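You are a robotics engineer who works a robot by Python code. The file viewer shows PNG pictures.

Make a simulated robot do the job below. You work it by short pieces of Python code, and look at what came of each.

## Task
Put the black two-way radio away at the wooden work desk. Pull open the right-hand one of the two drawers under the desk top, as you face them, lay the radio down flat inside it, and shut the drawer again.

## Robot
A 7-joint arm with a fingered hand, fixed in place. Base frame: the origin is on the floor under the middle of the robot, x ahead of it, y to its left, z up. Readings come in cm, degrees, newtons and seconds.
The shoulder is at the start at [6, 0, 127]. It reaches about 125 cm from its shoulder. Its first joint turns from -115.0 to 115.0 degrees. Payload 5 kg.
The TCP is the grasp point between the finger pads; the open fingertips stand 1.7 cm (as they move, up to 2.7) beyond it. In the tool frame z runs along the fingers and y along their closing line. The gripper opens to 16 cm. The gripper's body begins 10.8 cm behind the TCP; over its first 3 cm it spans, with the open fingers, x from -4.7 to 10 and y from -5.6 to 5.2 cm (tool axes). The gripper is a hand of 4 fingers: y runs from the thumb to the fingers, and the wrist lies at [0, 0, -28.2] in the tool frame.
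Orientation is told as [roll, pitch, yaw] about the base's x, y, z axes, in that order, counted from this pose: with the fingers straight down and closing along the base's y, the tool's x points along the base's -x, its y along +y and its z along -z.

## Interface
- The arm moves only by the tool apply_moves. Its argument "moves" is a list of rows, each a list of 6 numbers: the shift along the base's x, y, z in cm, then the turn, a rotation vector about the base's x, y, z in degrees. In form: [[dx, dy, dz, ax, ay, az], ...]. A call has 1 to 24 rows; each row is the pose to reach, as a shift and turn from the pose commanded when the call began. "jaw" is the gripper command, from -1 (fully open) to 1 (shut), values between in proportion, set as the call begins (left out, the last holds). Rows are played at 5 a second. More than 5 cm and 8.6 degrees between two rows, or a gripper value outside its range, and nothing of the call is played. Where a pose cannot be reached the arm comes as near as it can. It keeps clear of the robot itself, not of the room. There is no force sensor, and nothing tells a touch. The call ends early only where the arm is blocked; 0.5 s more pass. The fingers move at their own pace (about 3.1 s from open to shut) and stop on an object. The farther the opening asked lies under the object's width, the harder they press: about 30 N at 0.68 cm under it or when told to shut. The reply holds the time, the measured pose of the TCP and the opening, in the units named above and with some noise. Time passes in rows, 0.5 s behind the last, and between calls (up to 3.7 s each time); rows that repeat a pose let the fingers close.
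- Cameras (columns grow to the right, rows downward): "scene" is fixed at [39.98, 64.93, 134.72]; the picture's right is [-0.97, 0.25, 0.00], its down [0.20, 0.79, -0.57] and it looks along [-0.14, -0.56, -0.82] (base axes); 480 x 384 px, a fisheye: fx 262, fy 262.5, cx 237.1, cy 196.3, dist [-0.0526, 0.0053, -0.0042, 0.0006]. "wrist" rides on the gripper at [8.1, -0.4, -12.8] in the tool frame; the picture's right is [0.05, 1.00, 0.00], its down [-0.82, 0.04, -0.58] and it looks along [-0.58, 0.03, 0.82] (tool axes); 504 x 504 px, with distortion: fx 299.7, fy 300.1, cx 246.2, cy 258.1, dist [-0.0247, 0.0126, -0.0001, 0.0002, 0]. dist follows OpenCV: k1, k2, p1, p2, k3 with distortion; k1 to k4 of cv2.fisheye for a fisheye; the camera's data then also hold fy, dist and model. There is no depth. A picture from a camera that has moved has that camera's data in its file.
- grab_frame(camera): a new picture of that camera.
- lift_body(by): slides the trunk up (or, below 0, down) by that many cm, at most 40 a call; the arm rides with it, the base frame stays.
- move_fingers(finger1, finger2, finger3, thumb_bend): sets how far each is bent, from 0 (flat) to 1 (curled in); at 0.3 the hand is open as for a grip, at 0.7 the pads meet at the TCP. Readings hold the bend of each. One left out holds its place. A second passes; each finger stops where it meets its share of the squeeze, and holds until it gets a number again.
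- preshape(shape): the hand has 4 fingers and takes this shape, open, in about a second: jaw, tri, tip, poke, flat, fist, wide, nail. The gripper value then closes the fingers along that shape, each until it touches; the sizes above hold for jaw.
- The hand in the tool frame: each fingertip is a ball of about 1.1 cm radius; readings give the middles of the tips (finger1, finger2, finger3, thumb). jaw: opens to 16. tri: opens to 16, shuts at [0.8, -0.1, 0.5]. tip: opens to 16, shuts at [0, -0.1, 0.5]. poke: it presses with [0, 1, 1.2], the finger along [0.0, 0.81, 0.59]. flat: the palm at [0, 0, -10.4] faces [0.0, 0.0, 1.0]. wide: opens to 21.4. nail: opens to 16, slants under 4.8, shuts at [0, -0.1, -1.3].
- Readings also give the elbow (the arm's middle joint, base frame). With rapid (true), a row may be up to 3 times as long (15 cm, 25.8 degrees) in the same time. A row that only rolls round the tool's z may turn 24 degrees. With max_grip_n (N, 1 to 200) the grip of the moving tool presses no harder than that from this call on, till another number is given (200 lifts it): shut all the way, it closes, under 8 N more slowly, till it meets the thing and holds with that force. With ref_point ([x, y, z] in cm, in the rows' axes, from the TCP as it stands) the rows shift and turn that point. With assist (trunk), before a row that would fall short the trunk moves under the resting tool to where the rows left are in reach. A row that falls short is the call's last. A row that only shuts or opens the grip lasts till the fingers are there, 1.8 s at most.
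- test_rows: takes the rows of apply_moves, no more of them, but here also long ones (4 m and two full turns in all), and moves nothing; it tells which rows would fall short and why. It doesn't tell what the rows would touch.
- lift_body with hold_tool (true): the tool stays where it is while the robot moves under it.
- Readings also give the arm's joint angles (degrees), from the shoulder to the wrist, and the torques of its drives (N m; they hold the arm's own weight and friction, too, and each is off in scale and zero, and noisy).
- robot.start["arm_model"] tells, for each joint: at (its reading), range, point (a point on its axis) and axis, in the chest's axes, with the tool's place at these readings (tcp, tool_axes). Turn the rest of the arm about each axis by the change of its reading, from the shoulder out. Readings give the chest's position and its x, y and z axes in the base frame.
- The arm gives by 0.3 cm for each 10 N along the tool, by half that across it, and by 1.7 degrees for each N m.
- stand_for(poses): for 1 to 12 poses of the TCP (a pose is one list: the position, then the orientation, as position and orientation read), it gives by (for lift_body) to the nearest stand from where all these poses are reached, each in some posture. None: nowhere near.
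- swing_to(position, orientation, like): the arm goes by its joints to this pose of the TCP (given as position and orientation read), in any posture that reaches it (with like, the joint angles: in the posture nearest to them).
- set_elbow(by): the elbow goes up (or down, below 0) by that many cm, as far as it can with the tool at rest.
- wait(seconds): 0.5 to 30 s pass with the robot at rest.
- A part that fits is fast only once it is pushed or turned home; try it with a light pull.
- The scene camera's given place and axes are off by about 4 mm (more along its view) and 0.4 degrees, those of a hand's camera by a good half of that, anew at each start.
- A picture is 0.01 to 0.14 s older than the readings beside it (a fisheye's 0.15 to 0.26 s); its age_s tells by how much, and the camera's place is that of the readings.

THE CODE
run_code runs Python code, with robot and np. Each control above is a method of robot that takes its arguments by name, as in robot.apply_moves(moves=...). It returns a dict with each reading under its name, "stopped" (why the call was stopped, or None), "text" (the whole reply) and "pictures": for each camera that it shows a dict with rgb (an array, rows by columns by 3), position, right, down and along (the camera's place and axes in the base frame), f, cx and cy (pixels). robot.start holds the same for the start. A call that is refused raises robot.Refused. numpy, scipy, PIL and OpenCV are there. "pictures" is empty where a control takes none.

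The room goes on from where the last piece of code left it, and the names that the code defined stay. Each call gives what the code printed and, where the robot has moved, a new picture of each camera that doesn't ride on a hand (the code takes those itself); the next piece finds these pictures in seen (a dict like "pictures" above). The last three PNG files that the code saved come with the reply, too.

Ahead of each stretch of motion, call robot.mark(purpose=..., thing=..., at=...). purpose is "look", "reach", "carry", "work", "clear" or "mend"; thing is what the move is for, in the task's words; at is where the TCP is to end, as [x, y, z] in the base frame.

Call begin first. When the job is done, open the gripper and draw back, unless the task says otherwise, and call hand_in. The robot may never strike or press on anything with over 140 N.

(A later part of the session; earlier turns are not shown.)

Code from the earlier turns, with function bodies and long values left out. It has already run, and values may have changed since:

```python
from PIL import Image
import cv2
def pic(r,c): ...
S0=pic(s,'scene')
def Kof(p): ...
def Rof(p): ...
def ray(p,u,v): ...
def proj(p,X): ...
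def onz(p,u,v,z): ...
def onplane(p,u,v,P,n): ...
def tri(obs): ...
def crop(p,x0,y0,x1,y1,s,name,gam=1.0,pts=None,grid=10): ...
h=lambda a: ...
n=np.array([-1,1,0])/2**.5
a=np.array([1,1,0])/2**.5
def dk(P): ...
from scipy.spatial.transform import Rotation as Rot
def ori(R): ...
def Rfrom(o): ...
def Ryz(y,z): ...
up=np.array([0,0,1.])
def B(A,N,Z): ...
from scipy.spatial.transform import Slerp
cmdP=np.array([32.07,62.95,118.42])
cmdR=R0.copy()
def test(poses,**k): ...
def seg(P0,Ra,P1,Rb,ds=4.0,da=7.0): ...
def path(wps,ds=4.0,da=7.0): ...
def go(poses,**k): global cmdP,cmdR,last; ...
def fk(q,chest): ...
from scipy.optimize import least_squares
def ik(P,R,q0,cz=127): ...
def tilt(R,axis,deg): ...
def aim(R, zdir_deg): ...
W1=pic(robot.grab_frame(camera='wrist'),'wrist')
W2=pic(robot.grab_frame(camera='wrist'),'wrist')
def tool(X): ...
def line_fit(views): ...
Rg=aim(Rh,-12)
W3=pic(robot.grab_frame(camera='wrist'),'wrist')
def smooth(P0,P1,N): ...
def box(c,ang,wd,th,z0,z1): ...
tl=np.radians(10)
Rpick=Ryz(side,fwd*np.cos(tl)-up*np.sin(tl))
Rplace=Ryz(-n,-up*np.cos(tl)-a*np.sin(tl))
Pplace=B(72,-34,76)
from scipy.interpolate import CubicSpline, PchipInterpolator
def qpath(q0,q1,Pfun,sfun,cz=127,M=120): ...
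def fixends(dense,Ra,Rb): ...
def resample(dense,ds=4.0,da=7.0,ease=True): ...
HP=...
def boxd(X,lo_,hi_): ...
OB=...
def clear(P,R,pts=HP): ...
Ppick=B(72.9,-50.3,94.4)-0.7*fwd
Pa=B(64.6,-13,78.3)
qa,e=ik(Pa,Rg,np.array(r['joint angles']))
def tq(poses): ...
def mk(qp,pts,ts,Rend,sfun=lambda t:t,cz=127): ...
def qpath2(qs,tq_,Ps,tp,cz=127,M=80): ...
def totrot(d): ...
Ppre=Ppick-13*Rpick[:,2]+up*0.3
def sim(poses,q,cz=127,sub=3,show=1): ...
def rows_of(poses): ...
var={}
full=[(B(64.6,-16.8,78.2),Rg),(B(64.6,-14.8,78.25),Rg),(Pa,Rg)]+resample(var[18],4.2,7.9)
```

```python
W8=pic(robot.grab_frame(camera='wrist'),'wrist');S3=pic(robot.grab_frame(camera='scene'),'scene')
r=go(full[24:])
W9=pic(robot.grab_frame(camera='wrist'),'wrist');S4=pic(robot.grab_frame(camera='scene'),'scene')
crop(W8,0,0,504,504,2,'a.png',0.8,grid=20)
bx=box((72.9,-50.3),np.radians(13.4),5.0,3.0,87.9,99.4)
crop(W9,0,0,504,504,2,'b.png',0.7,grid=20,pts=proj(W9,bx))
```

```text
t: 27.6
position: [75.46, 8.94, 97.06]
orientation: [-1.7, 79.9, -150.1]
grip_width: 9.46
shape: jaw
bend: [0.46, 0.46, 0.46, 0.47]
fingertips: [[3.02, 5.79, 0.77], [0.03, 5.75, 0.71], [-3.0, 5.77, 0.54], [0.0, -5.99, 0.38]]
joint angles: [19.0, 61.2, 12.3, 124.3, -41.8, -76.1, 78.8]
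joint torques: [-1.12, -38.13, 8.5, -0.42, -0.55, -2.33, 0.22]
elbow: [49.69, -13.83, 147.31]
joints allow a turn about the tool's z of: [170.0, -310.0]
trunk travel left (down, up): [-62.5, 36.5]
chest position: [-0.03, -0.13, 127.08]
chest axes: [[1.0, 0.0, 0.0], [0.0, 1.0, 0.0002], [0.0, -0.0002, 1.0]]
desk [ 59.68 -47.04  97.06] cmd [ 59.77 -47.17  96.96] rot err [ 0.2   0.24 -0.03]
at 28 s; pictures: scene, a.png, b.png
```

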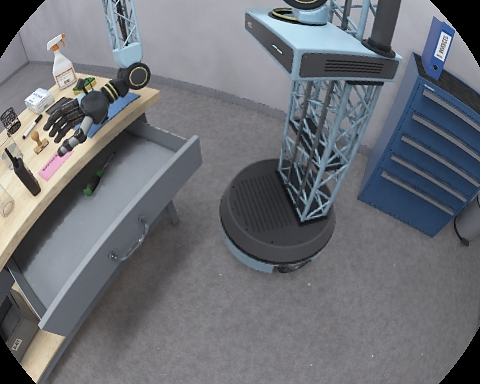

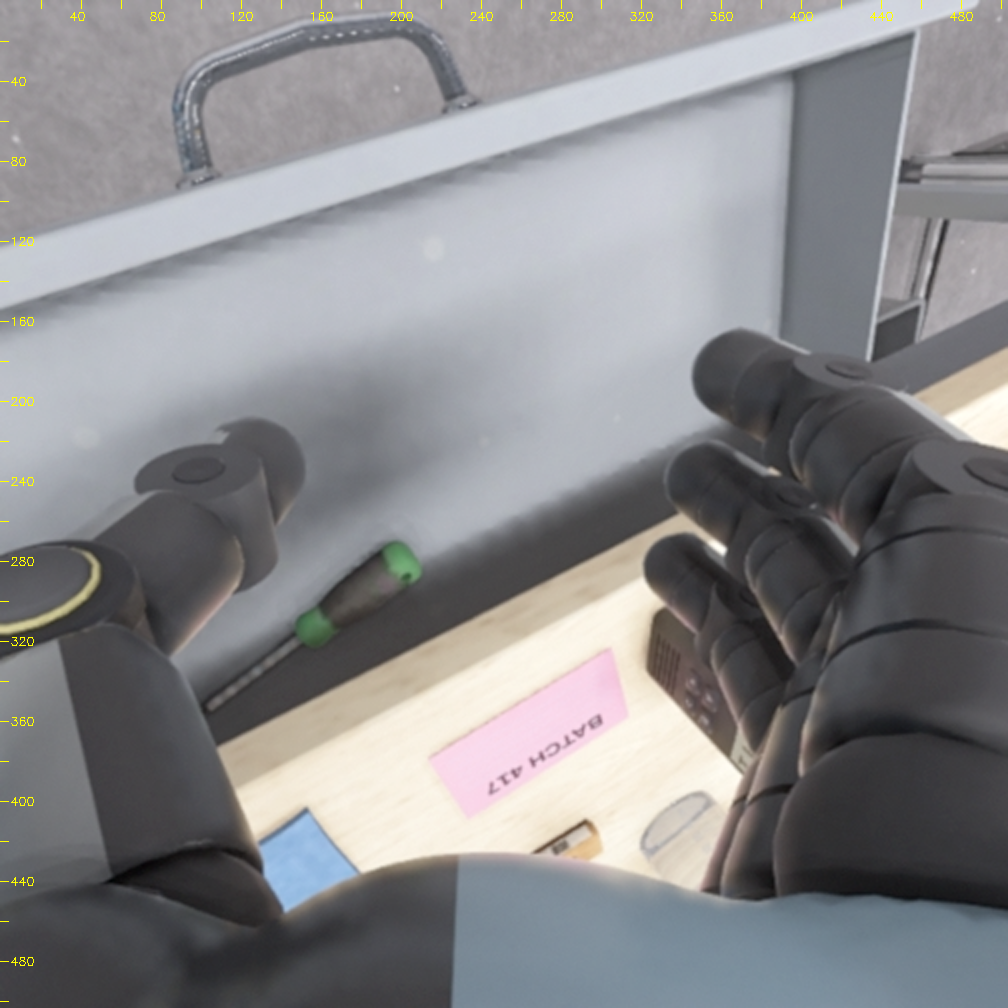

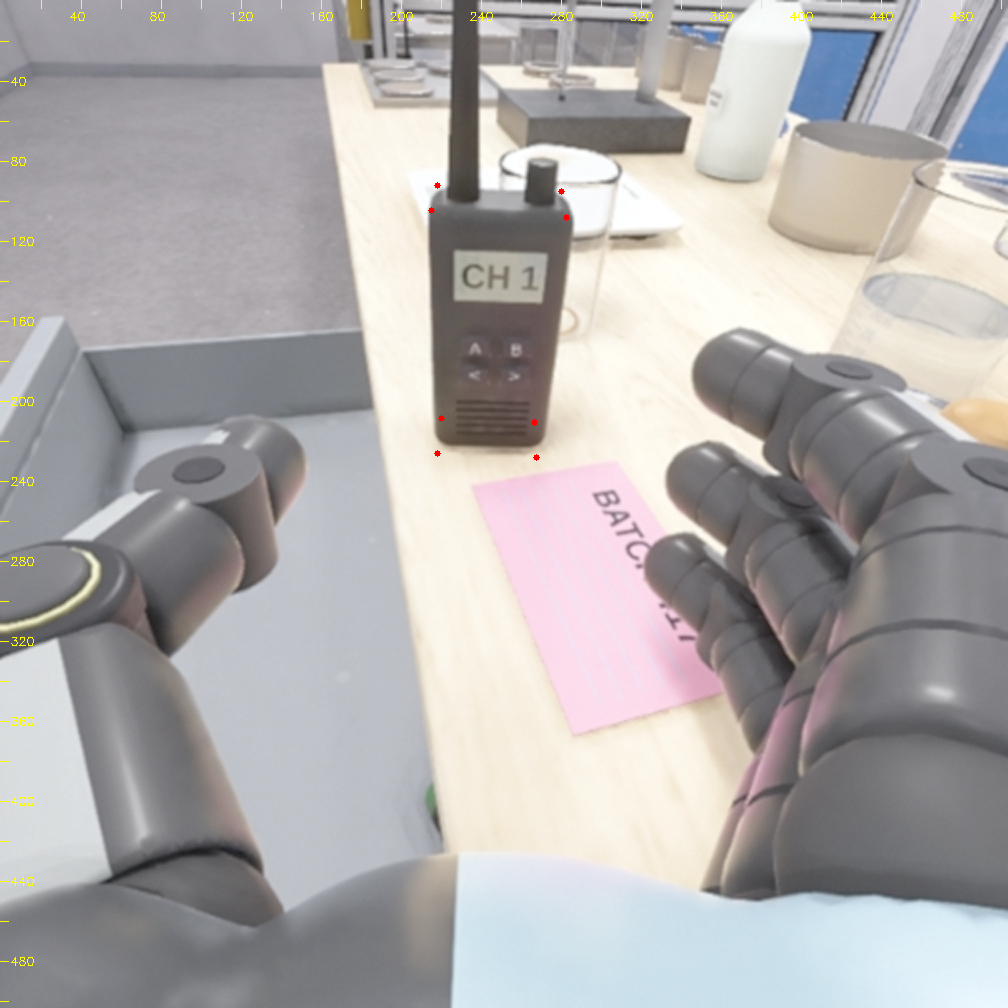

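```python
crop(W9,190,70,320,250,6,'a.png',0.6)
crop(W8,370,0,504,200,5,'b.png',0.9)
crop(W9,0,140,200,260,5,'c.png',0.9)
```

```text
at 28 s; pictures: a.png, b.png, c.png
```

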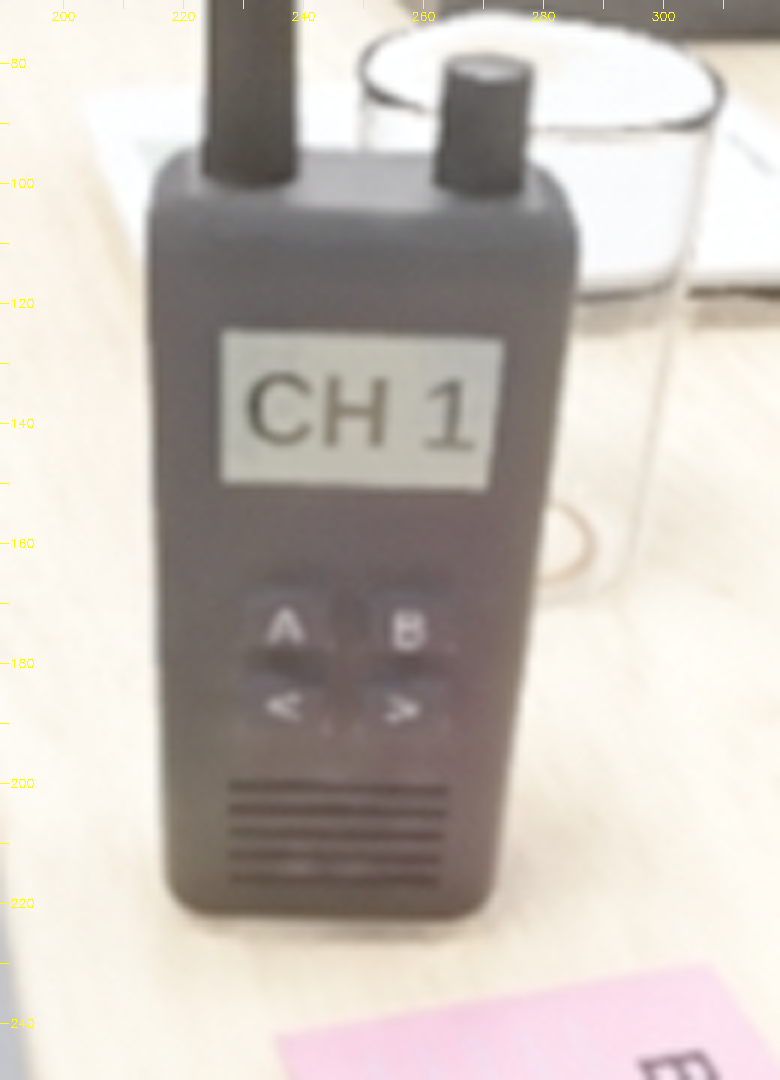

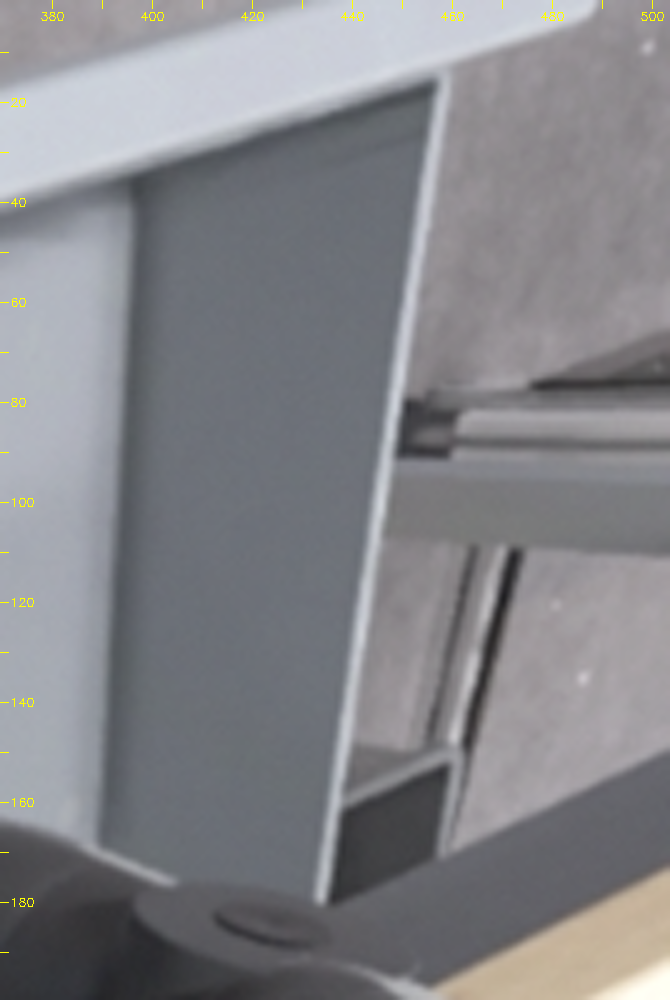

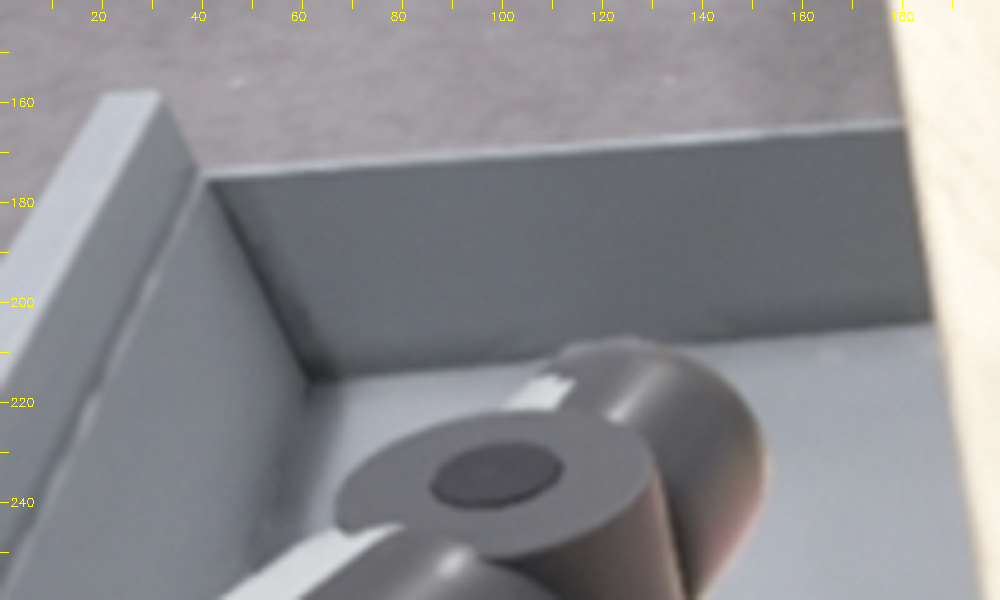

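```python
views={'S':S0,'W1':W1,'W2':W2,'W3':W3,'W8':W8,'W9':W9}
obs={'dTL':{'W1':(133,182.5),'W2':(14.5,234.5),'W9':(226.3,124.2)},
'dTR':{'W1':(130,167),'W2':(33.5,210.3),'W9':(273.3,126)},
'dBR':{'W1':(146,166),'W2':(54,211.5),'W9':(270.6,151.4)},
'dBL':{'W1':(150,181),'W2':(37,236),'W9':(226.2,149.8)},
'noteA':{'S':(46.5,181),'W1':(208,153.5),'W8':(304.5,323),'W9':(235.5,242)},
'noteB':{'S':(73,151),'W1':(204,35.5),'W8':(214,378.5),'W9':(287,367.5)},
'noteC':{'S':(62,145),'W1':(188.5,39),'W8':(233.5,409)},
'noteD':{'S':(37.5,173),'W8':(313.5,358.5),'W9':(308,230)},
'hR':{'S':(81.7,176.5),'W1':(280.5,58.5),'W2':(237,68.5),'W3':(271,97)},
'hL':{'S':(56.5,203.3),'W1':(271.5,158.5),'W2':(234,223)},
'cloth':{'S':(90.5,137.5),'W8':(152.5,403.5)},
'gap':{'S':(17.5,275.5),'W1':(281,294.5),'W2':(265.5,390)},
'frontL':{'S':(37.7,325.5),'W8':(487.5,2),'W9':(31,158)},
'sd':{'S':(87,191),'W8':(199,279.5)},
'spot':{'W8':(241,219.5),'W9':(171,338)},
}
del obs['spot']
def adj(p,x):
    q=dict(p);R=Rof(p);q['position']=np.array(p['position'])+R@x[:3];R2=R@Rot.from_rotvec(np.radians(x[3:6])).as_matrix()
    q['right'],q['down'],q['along']=R2.T;return q
names=list(obs);vn=list(views)
X0=np.array([tri([(views[v],*uv) for v,uv in obs[k].items()])[0] for k in names])
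def cams(x):
    return {v:(adj(views[v],x[6:12]) if v=='S' else adj(views[v],x[:6]+x[12+6*i:18+6*i])) for i,v in enumerate(vn)}
nc=12+6*len(vn)
def f(x):
    C=cams(x);X=x[nc:].reshape(-1,3);res=[]
    for k,P in zip(names,X):
        for v,uv in obs[k].items(): res+=list((proj(C[v],P)[0]-uv)/0.8)
    res+=list(x[:3]/.25)+list(x[3:6]/.25)+list(x[6:9]/.45)+list(x[9:12]/.4)+list((x[12:nc].reshape(-1,6)/np.array([.07]*3+[.1]*3)).ravel())
    return np.array(res)
s=least_squares(f,np.r_[np.zeros(nc),X0.ravel()],loss='soft_l1')
print(s.x[:12],np.sqrt((s.fun**2).mean()))
for k,P in zip(names,s.x[nc:].reshape(-1,3)): print(k,dk(P))
C=cams(s.x);WO=s.x[:6].copy();SO=s.x[6:12].copy()
Xs=dict(zip(names,s.x[nc:].reshape(-1,3)))
# drawer floor edge at the left wall: line along n
def fl(x):
    res=[]
    for v,qs in (('W8',[(396,40),(389.5,165)]),('W9',[(63,215.5),(185,204)]),('S',[(12,257),(33.5,292)])):
        for q in qs:
            o,d=ray(C[v],*q);c=np.cross(d,n);c/=np.linalg.norm(c);res.append((B(x[0],0,x[1])-o)@c)
    return res
t=least_squares(fl,[98,74]);print('floor edge',t.x,t.fun)
print('corner',dk(onz(C['W9'],62,215.5,t.x[1])))
for q in [(0,124),(200,69),(400,9)]: print('front outer',dk(onz(C['W8'],*q,dk(Xs['frontL'])[2])))
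for q in [(0,153),(200,92),(400,33)]: print('front inner',dk(onz(C['W8'],*q,dk(Xs['frontL'])[2])))
zd=dk(Xs['noteA'])[2]
for q in [(178,140),(187,205),(220,425)]: print('edge',dk(onz(C['W9'],*q,zd)))
wv=Xs['dTR']+Xs['dBR']-Xs['dTL']-Xs['dBL'];wv[2]=0;wv/=np.linalg.norm(wv);print('ang',np.degrees(np.arctan2(-wv@a,-wv@n)))
fw=np.cross(up,wv);cD=(Xs['dTR']+Xs['dBR']+Xs['dTL']+Xs['dBL'])/4;print(dk(fw),dk(cD))
for q in [(214,112),(285.7,112),(217,214),(272,214),(245,222.5),(250,107),(250,95)]:
    P=onplane(C['W9'],*q,cD+0.4*fw,fw);print(q,round((P-cD)@wv,2),round(P[2],2))
for v,q in [('W1',(200,197.5)),('W1',(140,205)),('W2',(30,263.5)),('S',(14,171)),('S',(31,193))]:
    P=onplane(C[v],*q,cD-2.3*wv,wv);print('back',round((P-cD)@fw,2),round(P[2],2))
```

```text
[ 0.01  0.02 -0.01 -0.02  0.27  0.08  0.07 -0.05  0.68  0.1   0.33  0.1 ] 0.3754231416722415
dTL [ 71.88 -48.5   97.95]
dTR [ 71.14 -52.05  97.95]
dBR [ 71.15 -52.04  95.89]
dBL [ 71.9  -48.48  95.89]
noteA [ 69.02 -48.85  88.15]
noteB [ 56.47 -49.77  88.07]
noteC [ 56.86 -57.57  87.95]
noteD [ 69.38 -56.27  88.3 ]
hR [ 58.17 -50.54  77.89]
hL [ 70.86 -50.48  77.82]
cloth [ 50.09 -46.83  89.35]
gap [100.09 -50.79  72.2 ]
frontL [ 99.   -22.32  83.39]
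sd [ 60.23 -45.81  74.99]
floor edge [97.91 72.73] [ 0.1  -0.02 -0.04 -0.03  0.04 -0.06]
corner [ 98.01 -23.17  72.73]
front outer [ 51.15 -20.87  83.39]
front outer [ 65.77 -21.03  83.39]
front outer [ 86.51 -20.77  83.39]
front inner [ 50.11 -22.49  83.39]
front inner [ 65.28 -22.56  83.39]
front inner [ 86.72 -22.66  83.39]
edge [ 91.73 -45.12  88.15]
edge [ 75.69 -44.96  88.15]
edge [ 53.94 -44.83  88.15]
ang 11.848046816907853
[ 0.98 -0.21 -0.  ] [ 71.52 -50.27  96.92]
(214, 112) -2.77 98.68
(285.7, 112) 2.71 98.91
(217, 214) -2.73 89.02
(272, 214) 2.72 89.2
(245, 222.5) 0.09 88.04
(250, 107) -0.05 99.16
(250, 95) -0.09 99.99
back 3.07 89.47
back 3.14 97.57
back 3.41 97.91
back 3.04 99.44
back 3.13 89.78
at 28 s; pictures: none, as the robot has not moved
```

```python
ang=np.radians(12.1); fwd=a*np.cos(ang)-n*np.sin(ang); side=-a*np.sin(ang)-n*np.cos(ang)
Rpick=Ryz(side,fwd*np.cos(tl)-up*np.sin(tl))
Crad=B(71.52,-50.27,93.75)+1.6*fwd
Ppick=Crad-0.8*fwd+up*0.55+0.1*side
print(Crad,Ppick)
robot.mark(purpose='reach',thing='black two-way radio',at=[float(x) for x in Ppick])
sl=Slerp([0,1],Rot.from_matrix([cmdR,Rpick]))
pts=smooth(cmdP,Ppick,8)
r=go([(p,sl(min(1,(i+1)/4)).as_matrix()) for i,p in enumerate(pts)],jaw=0.0)
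W10=pic(robot.grab_frame(camera='wrist'),'wrist');S5=pic(robot.grab_frame(camera='scene'),'scene')
bx=box(dk(Crad)[:2],ang,5.45,3.2,88.1,99.4)
crop(W10,0,0,504,504,2,'a.png',0.7,grid=20,pts=proj(adj(W10,WO),bx))
crop(S5,0,60,170,230,6,'b.png',0.7,grid=20)
```

```text
[87.46 15.9  93.75] [86.84 15.38 94.3 ]
t: 29.8
position: [86.76, 15.37, 94.26]
orientation: [-1.7, 80.1, -149.0]
grip_width: 7.96
shape: jaw
bend: [0.5, 0.5, 0.5, 0.5]
fingertips: [[2.99, 5.03, 0.64], [0.05, 5.15, 0.62], [-3.02, 4.92, 0.61], [0.01, -5.23, 0.4]]
joint angles: [12.9, 66.5, 15.5, 107.6, -38.0, -65.9, 83.1]
joint torques: [-1.24, -43.3, 9.28, -3.19, -0.23, -2.29, 0.32]
elbow: [52.47, -9.72, 142.75]
joints allow a turn about the tool's z of: [150.0, -290.0]
trunk travel left (down, up): [-62.5, 36.5]
chest position: [0.03, -0.17, 126.95]
chest axes: [[1.0, 0.0, -0.0001], [0.0, 1.0, 0.0], [0.0001, 0.0, 1.0]]
desk [ 72.22 -50.48  94.26] cmd [ 72.28 -50.54  94.3 ] rot err [ 0.3   0.07 -0.23]
at 30 s; pictures: scene, a.png, b.png
```

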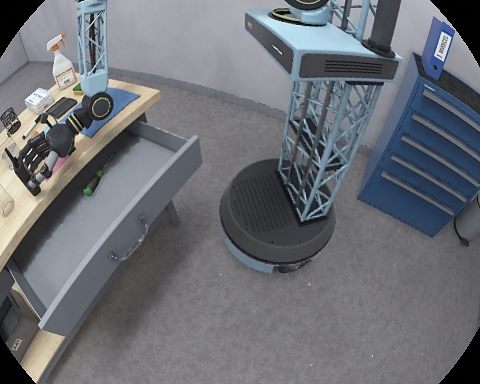

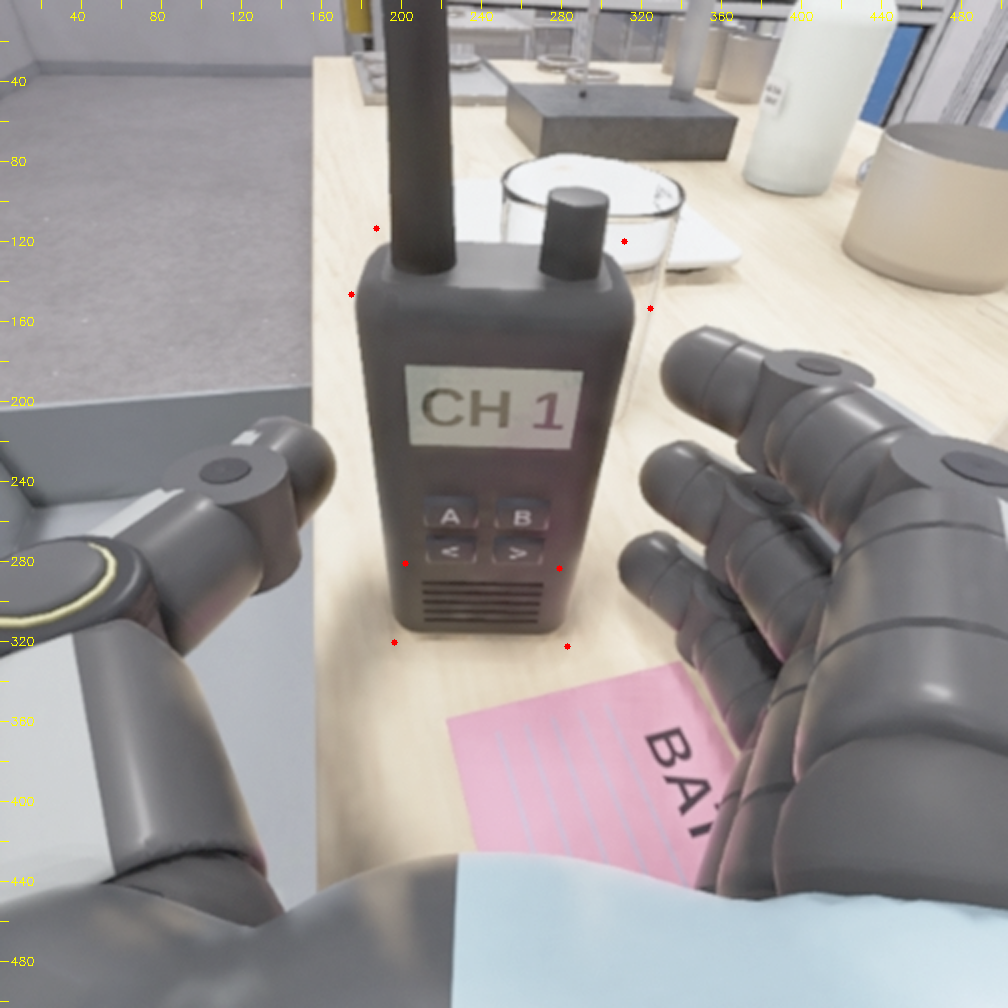

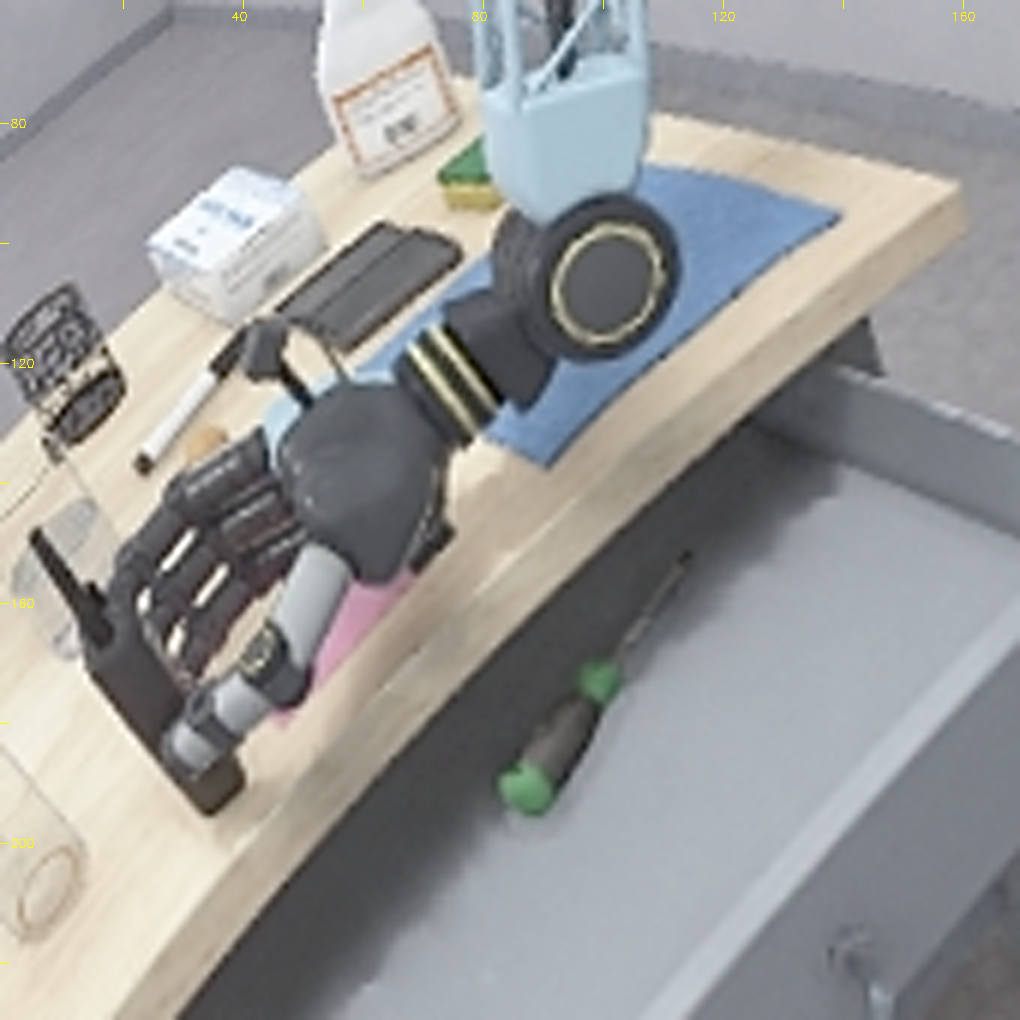

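```python
c10=adj(W10,WO)
print(proj(c10,[Xs[k] for k in('dTL','dTR','dBR','dBL','noteA','noteD')]))
for k,q in zip(('dTL','dTR','dBR','dBL'),[(201.5,182),(290.5,185),(285.5,224),(204.5,222)]):
    print(k,dk(tri([(c10,*q)]+[(C[v],*uv) for v,uv in obs[k].items()])[0]))
Pt=np.array(r['position']);Rt=Rfrom(r['orientation'])
for t_ in r['fingertips']:
    X=Pt+Rt@np.array(t_)-Crad;print(round(X@fwd,2),round(X@side,2),round(X[2],2))
```

```text
[[202.93 183.41]
 [294.2  187.03]
 [286.54 226.93]
 [205.02 224.01]
 [224.25 362.61]
 [342.55 334.32]]
dTL [ 71.88 -48.48  97.97]
dTR [ 71.14 -52.    97.96]
dBR [ 71.18 -52.04  95.91]
dBL [ 71.92 -48.49  95.91]
0.25 5.11 3.32
-0.28 5.21 0.43
-0.81 4.96 -2.59
-0.46 -5.17 0.48
at 30 s; pictures: none, as the robot has not moved
```

```python
Ppick=Ppick+0.2*fwd
r=go([(Ppick,Rpick)]*3,jaw=1.0,max_grip_n=18)
W11=pic(robot.grab_frame(camera='wrist'),'wrist');r11=r
crop(W11,0,0,504,504,2,'a.png',0.7,grid=20)
```

```text
t: 30.8
position: [87.0, 15.47, 94.23]
orientation: [-1.5, 80.0, -148.9]
grip_width: 5.73
shape: jaw
bend: [0.56, 0.56, 0.56, 0.55]
fingertips: [[2.98, 3.97, 0.67], [-0.01, 3.88, 0.72], [-2.97, 4.0, 0.61], [0.0, -4.07, 0.37]]
joint angles: [12.8, 66.5, 15.5, 107.3, -37.9, -65.7, 83.2]
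joint torques: [-1.47, -44.1, 9.56, -3.58, -0.21, -2.35, 0.25]
elbow: [52.59, -9.1, 142.87]
joints allow a turn about the tool's z of: [150.0, -290.0]
trunk travel left (down, up): [-62.5, 36.5]
chest position: [0.03, -0.16, 126.95]
chest axes: [[1.0, 0.0, -0.0001], [0.0, 1.0, 0.0], [0.0001, 0.0, 1.0]]
desk [ 72.46 -50.58  94.23] cmd [ 72.48 -50.58  94.3 ] rot err [ 0.22  0.14 -0.32]
at 31 s; pictures: scene, a.png
```

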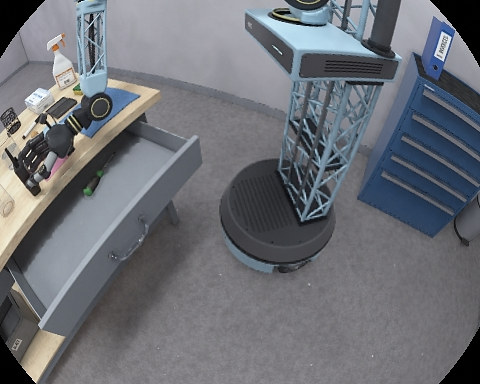

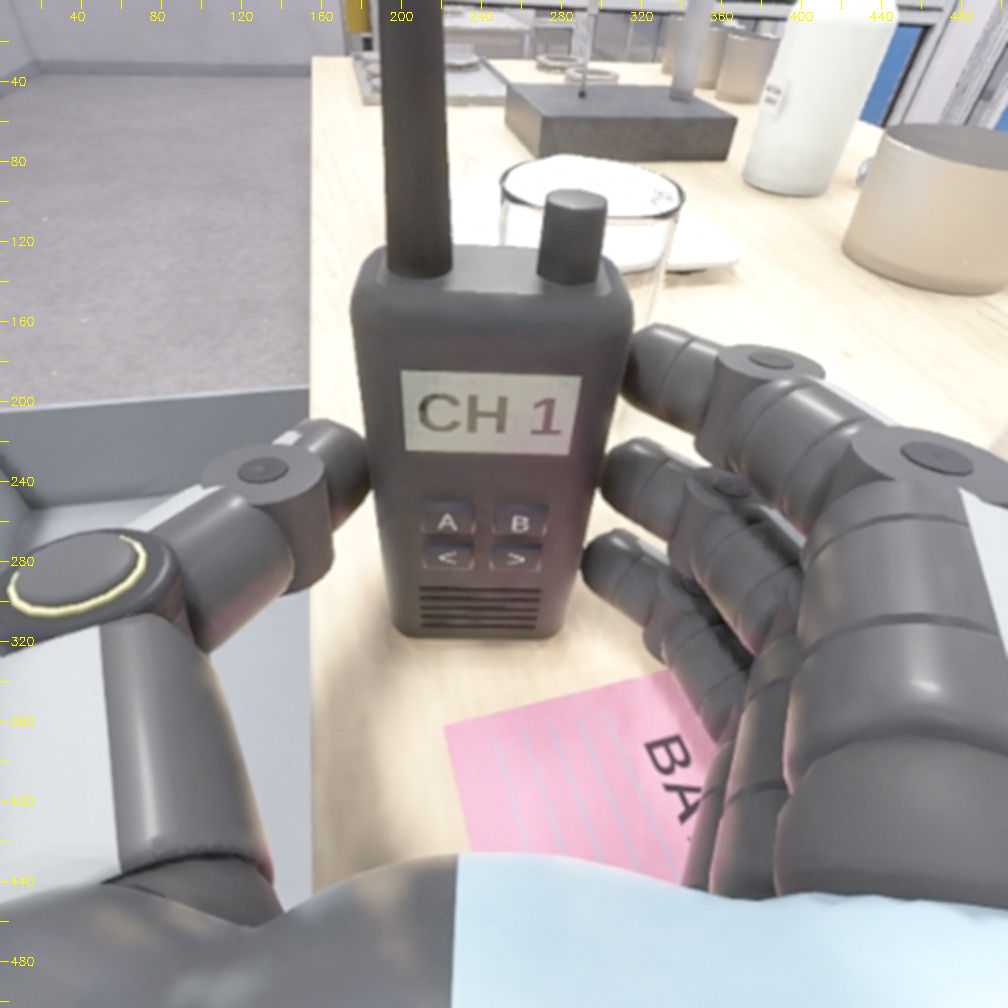

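```python
W12=pic(robot.grab_frame(camera='wrist'),'wrist')
q0=np.array(r['joint angles'])
Pabove=B(73,-34,82)
Plift=Ppick+up*2.5+n*0.5
ql,e=ik(Plift,Rpick,q0)
qab,e=ik(Pabove,Rplace,np.array([-12,65,15,80,-25,50,85.]));print(qab,e)
Pmid=B(73,-34,90)
qm,e=ik(Pmid,Rplace,qab)
sp=PchipInterpolator([0,.2,.5,.8,1],[Plift,B(72.3,-46,99),B(72.5,-37.5,98.5),B(73,-34.2,94),Pmid])
d=fixends(qpath(ql,qm,sp,lambda t:t,M=60),Rpick,Rplace)
RP=np.array([Rpick.T@(x-Ppick) for x in box(dk(Crad)[:2],ang,5.45,3.2,88.1,99.4)+[B(73.4,-48.9,107.2)]])
HP2=np.vstack([HP*np.array([1,.9,1]),RP])
for x in d[::5]: print(dk(x[0]).round(0),x[2].round(0),dk(x[1][:,2]),{k:v for k,v in clear(x[0],x[1],HP2).items() if k in('desk','front','glass','stamp')})
carry=[(Ppick+up*1.0,Rpick),(Plift,Rpick)]+resample(d,3.5,6.5,False)+[(B(73,-34,z),Rplace) for z in(87.5,85,83,82)]
print(len(carry),round(totrot(d)))
print(tq(carry[1::2]+[(B(73,-34,75),Rplace)]))
crop(W12,0,0,504,504,2,'a.png',0.7,grid=20)
```

```text
[-13.42  67.51  16.12  75.33 -24.94  50.32  84.04] 0.0001450537419430173
[ 72. -50.  97.] [ 13.  64.  16. 109. -37. -65.  83.] [ 0.96 -0.21 -0.17] {'desk': np.float64(2.6), 'front': np.float64(20.0), 'stamp': np.float64(7.3), 'glass': np.float64(6.9)}
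[ 72. -49.  98.] [ 12.  58.  16. 112. -36. -55.  83.] [ 0.93 -0.18 -0.31] {'desk': np.float64(3.6), 'front': np.float64(19.8), 'stamp': np.float64(8.6), 'glass': np.float64(7.0)}
[ 72. -47.  99.] [ 10.  53.  16. 114. -35. -45.  83.] [ 0.89 -0.15 -0.44] {'desk': np.float64(4.2), 'front': np.float64(19.3), 'stamp': np.float64(10.4), 'glass': np.float64(6.8)}
[ 72. -45.  99.] [  8.  49.  16. 114. -34. -35.  83.] [ 0.82 -0.13 -0.55] {'desk': np.float64(4.7), 'front': np.float64(17.5), 'stamp': np.float64(12.5), 'glass': np.float64(6.1)}
[ 72. -42.  99.] [  5.  47.  16. 114. -33. -25.  83.] [ 0.74 -0.11 -0.66] {'desk': np.float64(4.7), 'front': np.float64(15.4), 'stamp': np.float64(15.1), 'glass': np.float64(6.5)}
[ 72. -39.  99.] [  2.  44.  17. 113. -32. -15.  83.] [ 0.65 -0.09 -0.75] {'desk': np.float64(5.2), 'front': np.float64(13.6), 'stamp': np.float64(17.5), 'glass': np.float64(7.9)}
[ 72. -37.  98.] [ -1.  43.  17. 111. -31.  -5.  83.] [ 0.55 -0.08 -0.83] {'desk': np.float64(6.2), 'front': np.float64(12.5), 'stamp': np.float64(19.3), 'glass': np.float64(9.4)}
[ 73. -36.  98.] [ -4.  44.  17. 108. -29.   5.  83.] [ 0.44 -0.08 -0.89] {'desk': np.float64(6.9), 'front': np.float64(11.5), 'stamp': np.float64(20.5), 'glass': np.float64(10.5)}
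[ 73. -35.  96.] [ -6.  46.  17. 104. -28.  15.  83.] [ 0.33 -0.07 -0.94] {'desk': np.float64(6.5), 'front': np.float64(10.2), 'stamp': np.float64(21.5), 'glass': np.float64(11.4)}
[ 73. -34.  95.] [ -8.  48.  17.  98. -27.  25.  83.] [ 0.2  -0.06 -0.98] {'desk': np.float64(5.6), 'front': np.float64(9.0), 'stamp': np.float64(22.2), 'glass': np.float64(12.0)}
[ 73. -34.  93.] [-10.  52.  17.  93. -26.  34.  83.] [ 0.08 -0.05 -1.  ] {'desk': np.float64(4.8), 'front': np.float64(8.1), 'stamp': np.float64(22.3), 'glass': np.float64(11.9)}
[ 73. -34.  92.] [-11.  56.  17.  86. -25.  44.  83.] [-0.05 -0.03 -1.  ] {'desk': np.float64(4.0), 'front': np.float64(6.6), 'stamp': np.float64(22.3), 'glass': np.float64(11.6)}
[ 73. -34.  90.] [-12.  61.  17.  78. -24.  54.  83.] [-0.17 -0.   -0.98] {'desk': np.float64(3.4), 'front': np.float64(5.0), 'stamp': np.float64(22.2), 'glass': np.float64(11.3)}
21 92
every row is in reach
at 31 s; pictures: scene, a.png
```

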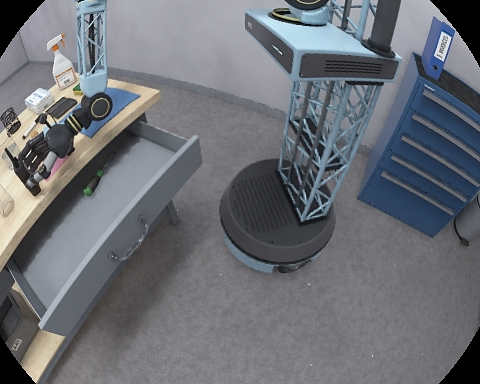

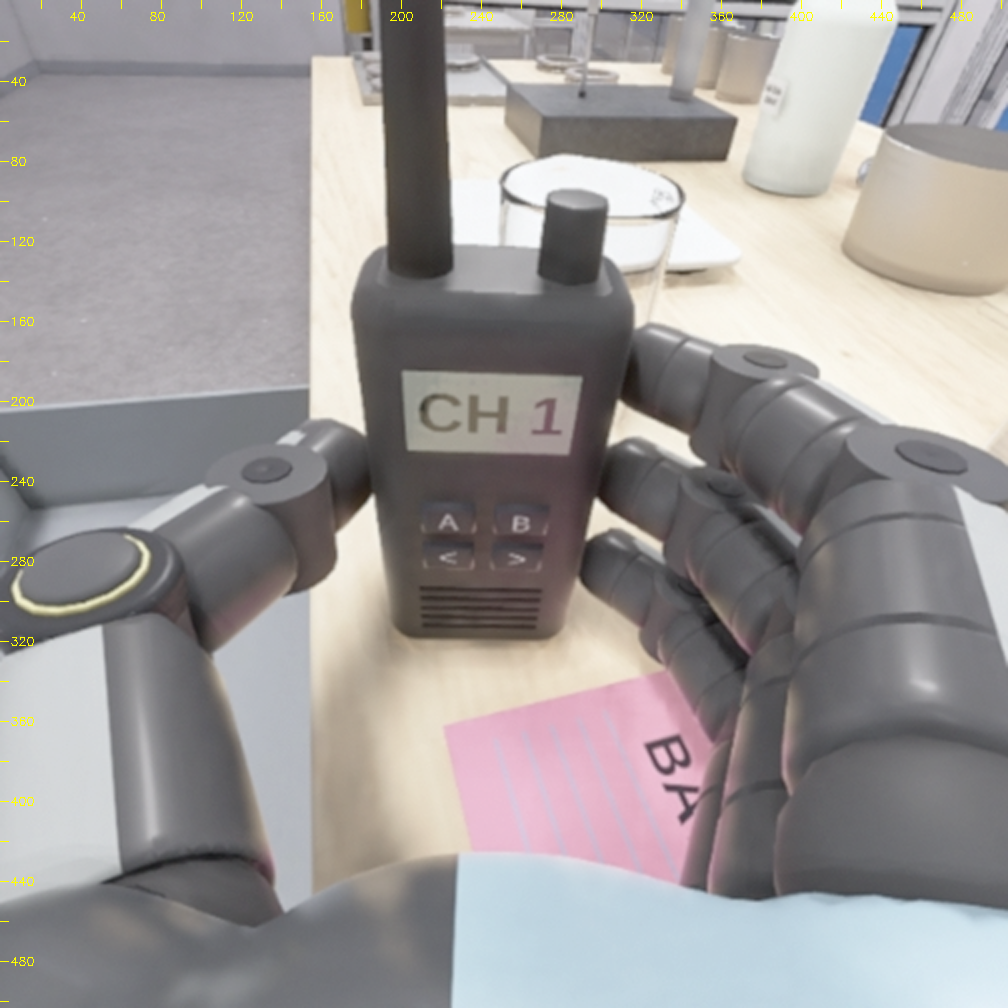

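```python
robot.mark(purpose='carry',thing='black two-way radio',at=[float(x) for x in B(73,-34,75)])
r=go(carry[:2])
W13=pic(robot.grab_frame(camera='wrist'),'wrist')
Image.fromarray(np.hstack([W12['rgb'],W13['rgb']])).resize((1512,756)).save('a.png')
```

```text
t: 31.9
position: [86.63, 15.92, 96.82]
orientation: [0.7, 80.3, -146.4]
grip_width: 5.29
shape: jaw
bend: [0.57, 0.57, 0.57, 0.57]
fingertips: [[2.93, 3.58, 0.54], [0.0, 3.68, 0.57], [-3.01, 3.78, 0.59], [-0.06, -3.88, 0.41]]
joint angles: [13.0, 63.7, 16.1, 109.4, -37.7, -65.2, 83.1]
joint torques: [-0.31, -44.58, 10.29, -4.34, -0.23, -2.85, 0.51]
elbow: [51.61, -9.19, 145.46]
joints allow a turn about the tool's z of: [160.0, -300.0]
trunk travel left (down, up): [-62.5, 36.5]
chest position: [0.07, -0.17, 126.95]
chest axes: [[1.0, 0.0, -0.0005], [0.0, 1.0, 0.0], [0.0005, 0.0, 1.0]]
desk [ 72.51 -50.    96.82] cmd [ 72.48 -50.08  96.8 ] rot err [ 0.06 -0.32  0.01]
at 32 s; pictures: scene, a.png
```

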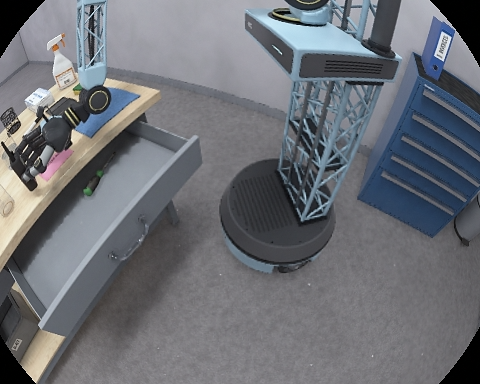

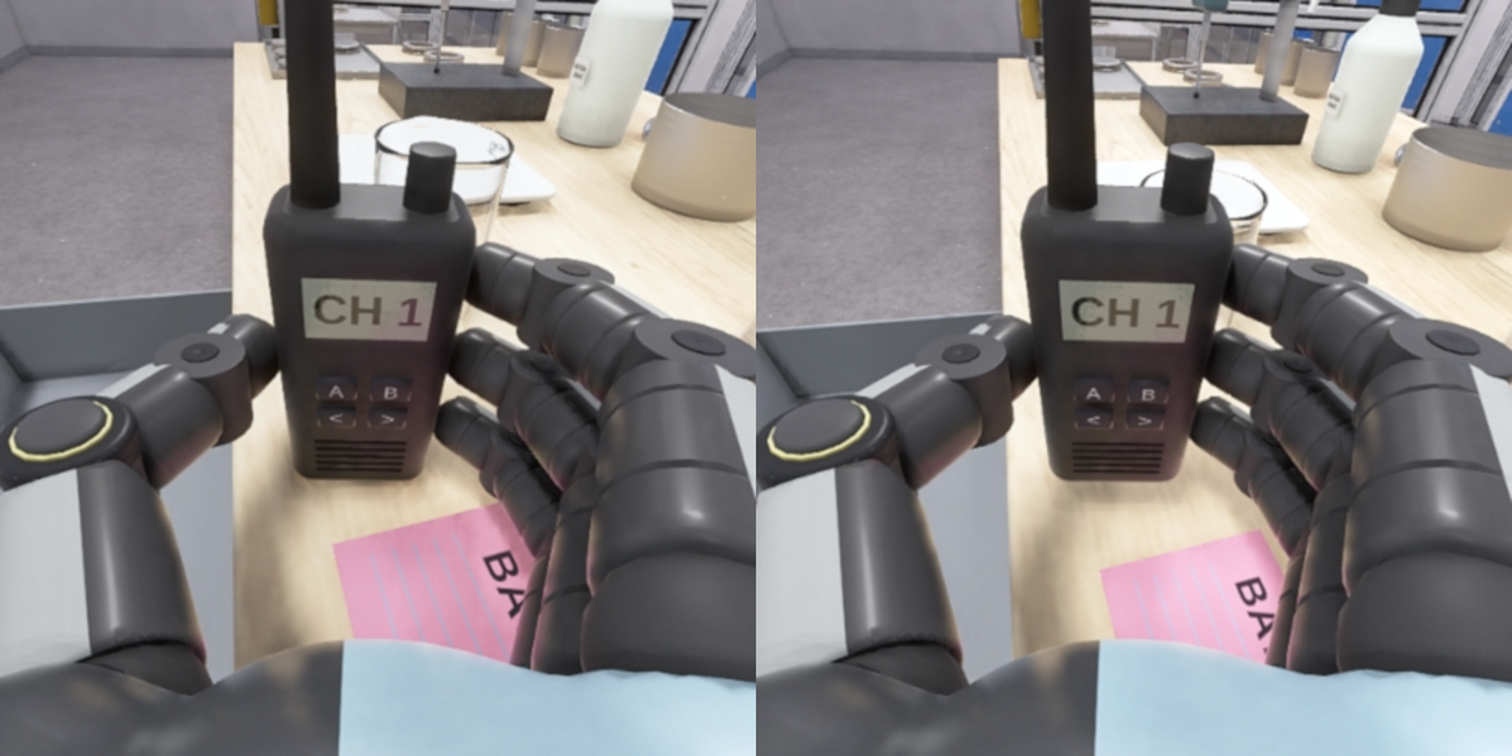

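```python
r=go(carry[2:])
W14=pic(robot.grab_frame(camera='wrist'),'wrist');S6=pic(robot.grab_frame(camera='scene'),'scene')
crop(W14,0,0,504,504,2,'a.png',0.7,grid=20)
crop(S6,0,100,200,340,4,'b.png',0.7,grid=20)
```

```text
t: 36.2
position: [75.5, 27.43, 82.09]
orientation: [0.1, -9.9, -134.9]
grip_width: 5.27
shape: jaw
bend: [0.57, 0.57, 0.57, 0.57]
fingertips: [[2.93, 3.58, 0.54], [0.0, 3.68, 0.57], [-3.01, 3.78, 0.59], [-0.06, -3.88, 0.41]]
joint angles: [-11.4, 67.6, 19.3, 76.1, -28.9, 50.8, 86.4]
joint torques: [-1.03, -49.45, 8.96, -8.94, -0.14, 0.16, 0.31]
elbow: [52.59, 10.49, 142.14]
joints allow a turn about the tool's z of: [130.0, -280.0]
trunk travel left (down, up): [-62.5, 36.5]
chest position: [0.05, -0.14, 126.94]
chest axes: [[1.0, 0.0, -0.0003], [0.0, 1.0, -0.0003], [0.0003, 0.0003, 1.0]]
desk [ 72.78 -33.99  82.09] cmd [ 73. -34.  82.] rot err [ 0.   -0.14  0.12]
at 36 s; pictures: scene, a.png, b.png
```

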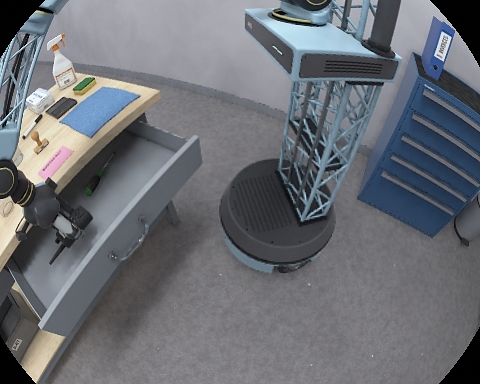

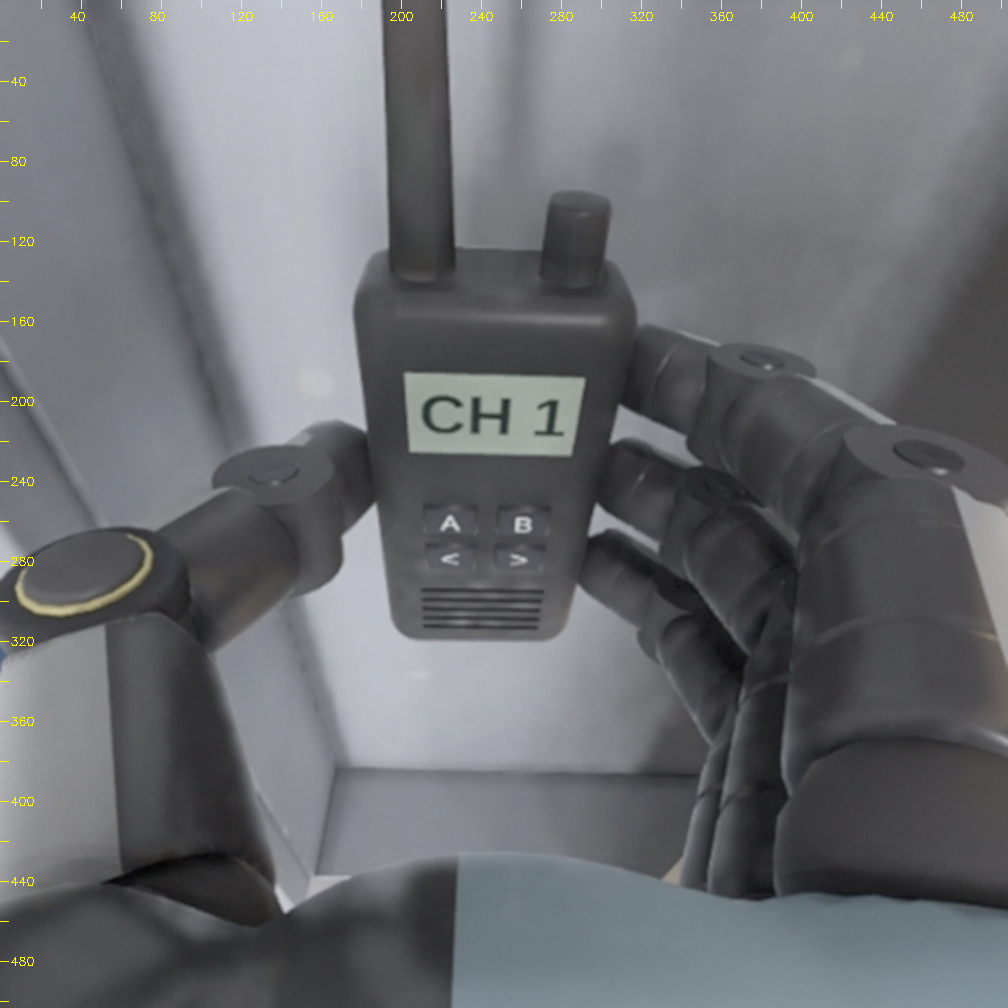

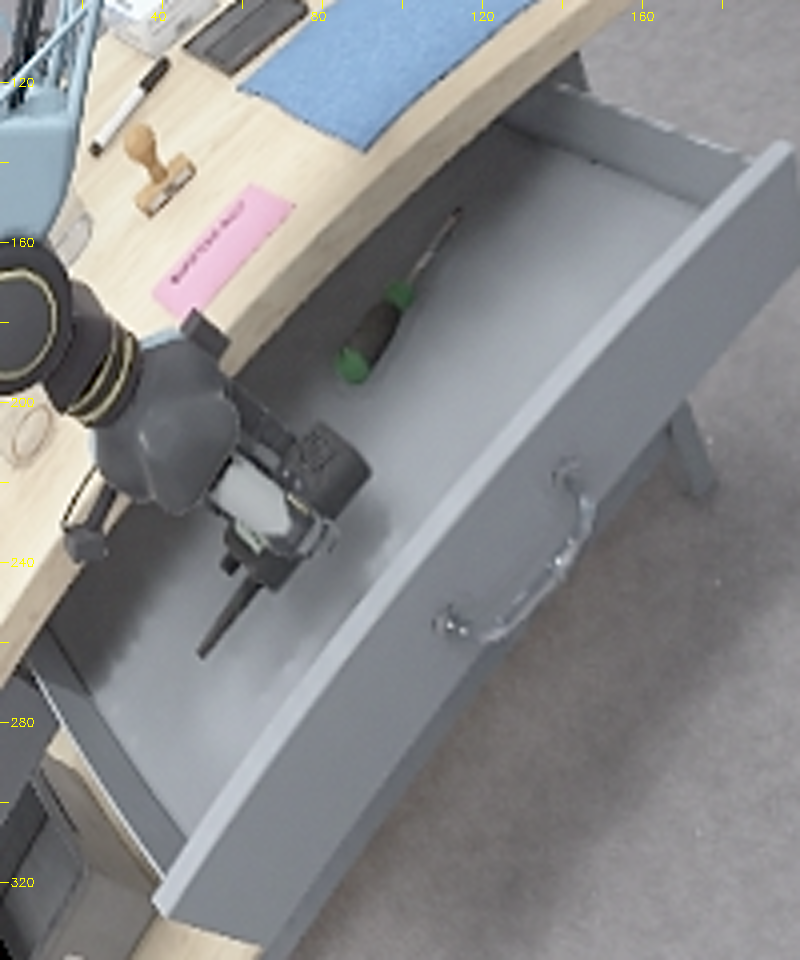

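```python
c14=adj(W14,WO)
def spot(p,u,v,rad=14):
    g=p['rgb'].astype(float).sum(2)[v-rad:v+rad+1,u-rad:u+rad+1]
    yy,xx=np.mgrid[-rad:rad+1,-rad:rad+1];A=np.c_[np.ones(xx.size),xx.ravel(),yy.ravel()]
    g=g-(A@np.linalg.lstsq(A,g.ravel(),rcond=None)[0]).reshape(g.shape);g=cv2.GaussianBlur(g,(0,0),1)
    w=np.maximum(g-g.max()*.5,0);return u+(w*xx).sum()/w.sum(),v+(w*yy).sum()/w.sum()
for u8,u14 in(((216,123),(157,190)),((42,217),(210,336))):
    s8=spot(W8,*u8,11);s14=spot(W14,*u14,11);X,e=tri([(C['W8'],*s8),(c14,*s14)]);print(s8,s14,dk(X),e)
print('corner',dk(onz(c14,167.5,383.5,72.8)),[dk(onz(c14,*q,72.8)) for q in[(46,20),(102,180)]])
# radio pose in hand from the display
c10p=np.array([Xs[k] for k in('dTL','dTR','dBR','dBL')])
for W,qs in((W12,[(200.5,183.5),(290.5,187),(285.5,226.5),(203,224.5)]),(W14,[(201.5,185.5),(292.5,188.5),(285.5,228),(204,225)])):
    c=adj(W,WO);ds=[ray(c,*q) for q in qs]
    w=np.linalg.norm(c10p[1]-c10p[0]);print([ (np.degrees(np.arccos(ds[i][1]@ds[j][1]))).round(2) for i,j in((0,1),(3,2),(0,3),(1,2))])
```

```text
(np.float64(216.09992318108345), np.float64(123.91982998342785)) (np.float64(157.03833179268034), np.float64(190.52321604186776)) [ 69.35 -27.26  72.71] [0.06, 0.06]
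(np.float64(42.24900854939422), np.float64(217.98618651412943)) (np.float64(209.69574912519315), np.float64(336.8080113476314)) [ 46.95 -30.69  72.68] [0.0, 0.0]
corner [ 31.25 -23.03  72.8 ] [array([ 79.99, -22.82,  72.8 ]), array([ 70.16, -23.08,  72.8 ])]
[np.float64(16.65), np.float64(15.6), np.float64(7.52), np.float64(7.31)]
[np.float64(16.85), np.float64(15.42), np.float64(7.26), np.float64(7.36)]
at 36 s; pictures: none, as the robot has not moved
```

```python
r=go([(B(73,-34,z),Rplace) for z in(80.8,79,77.4,76.2,75.5,75.1,74.85)])
W15=pic(robot.grab_frame(camera='wrist'),'wrist');S7=pic(robot.grab_frame(camera='scene'),'scene')
crop(W15,0,0,504,504,2,'a.png',0.7,grid=20)
crop(S7,0,160,140,320,6,'b.png',0.7,grid=20)
```

```text
t: 37.9
position: [75.77, 27.65, 75.05]
orientation: [0.2, -9.9, -135.0]
grip_width: 5.29
shape: jaw
bend: [0.57, 0.57, 0.57, 0.57]
fingertips: [[2.93, 3.58, 0.54], [0.0, 3.68, 0.57], [-3.01, 3.78, 0.59], [-0.06, -3.88, 0.41]]
joint angles: [-12.3, 74.4, 18.5, 71.5, -30.6, 48.4, 87.0]
joint torques: [-1.72, -47.08, 8.25, -7.35, 0.11, -0.35, 0.35]
elbow: [53.89, 11.88, 136.56]
joints allow a turn about the tool's z of: [130.0, -270.0]
trunk travel left (down, up): [-62.5, 36.5]
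chest position: [-0.0, 0.0, 127.13]
chest axes: [[1.0, 0.0, 0.0], [0.0, 1.0, -0.0001], [0.0, 0.0001, 1.0]]
desk [ 73.13 -34.03  75.05] cmd [ 73.   -34.    74.85] rot err [-0.07 -0.21  0.03]
at 38 s; pictures: scene, a.png, b.png
```

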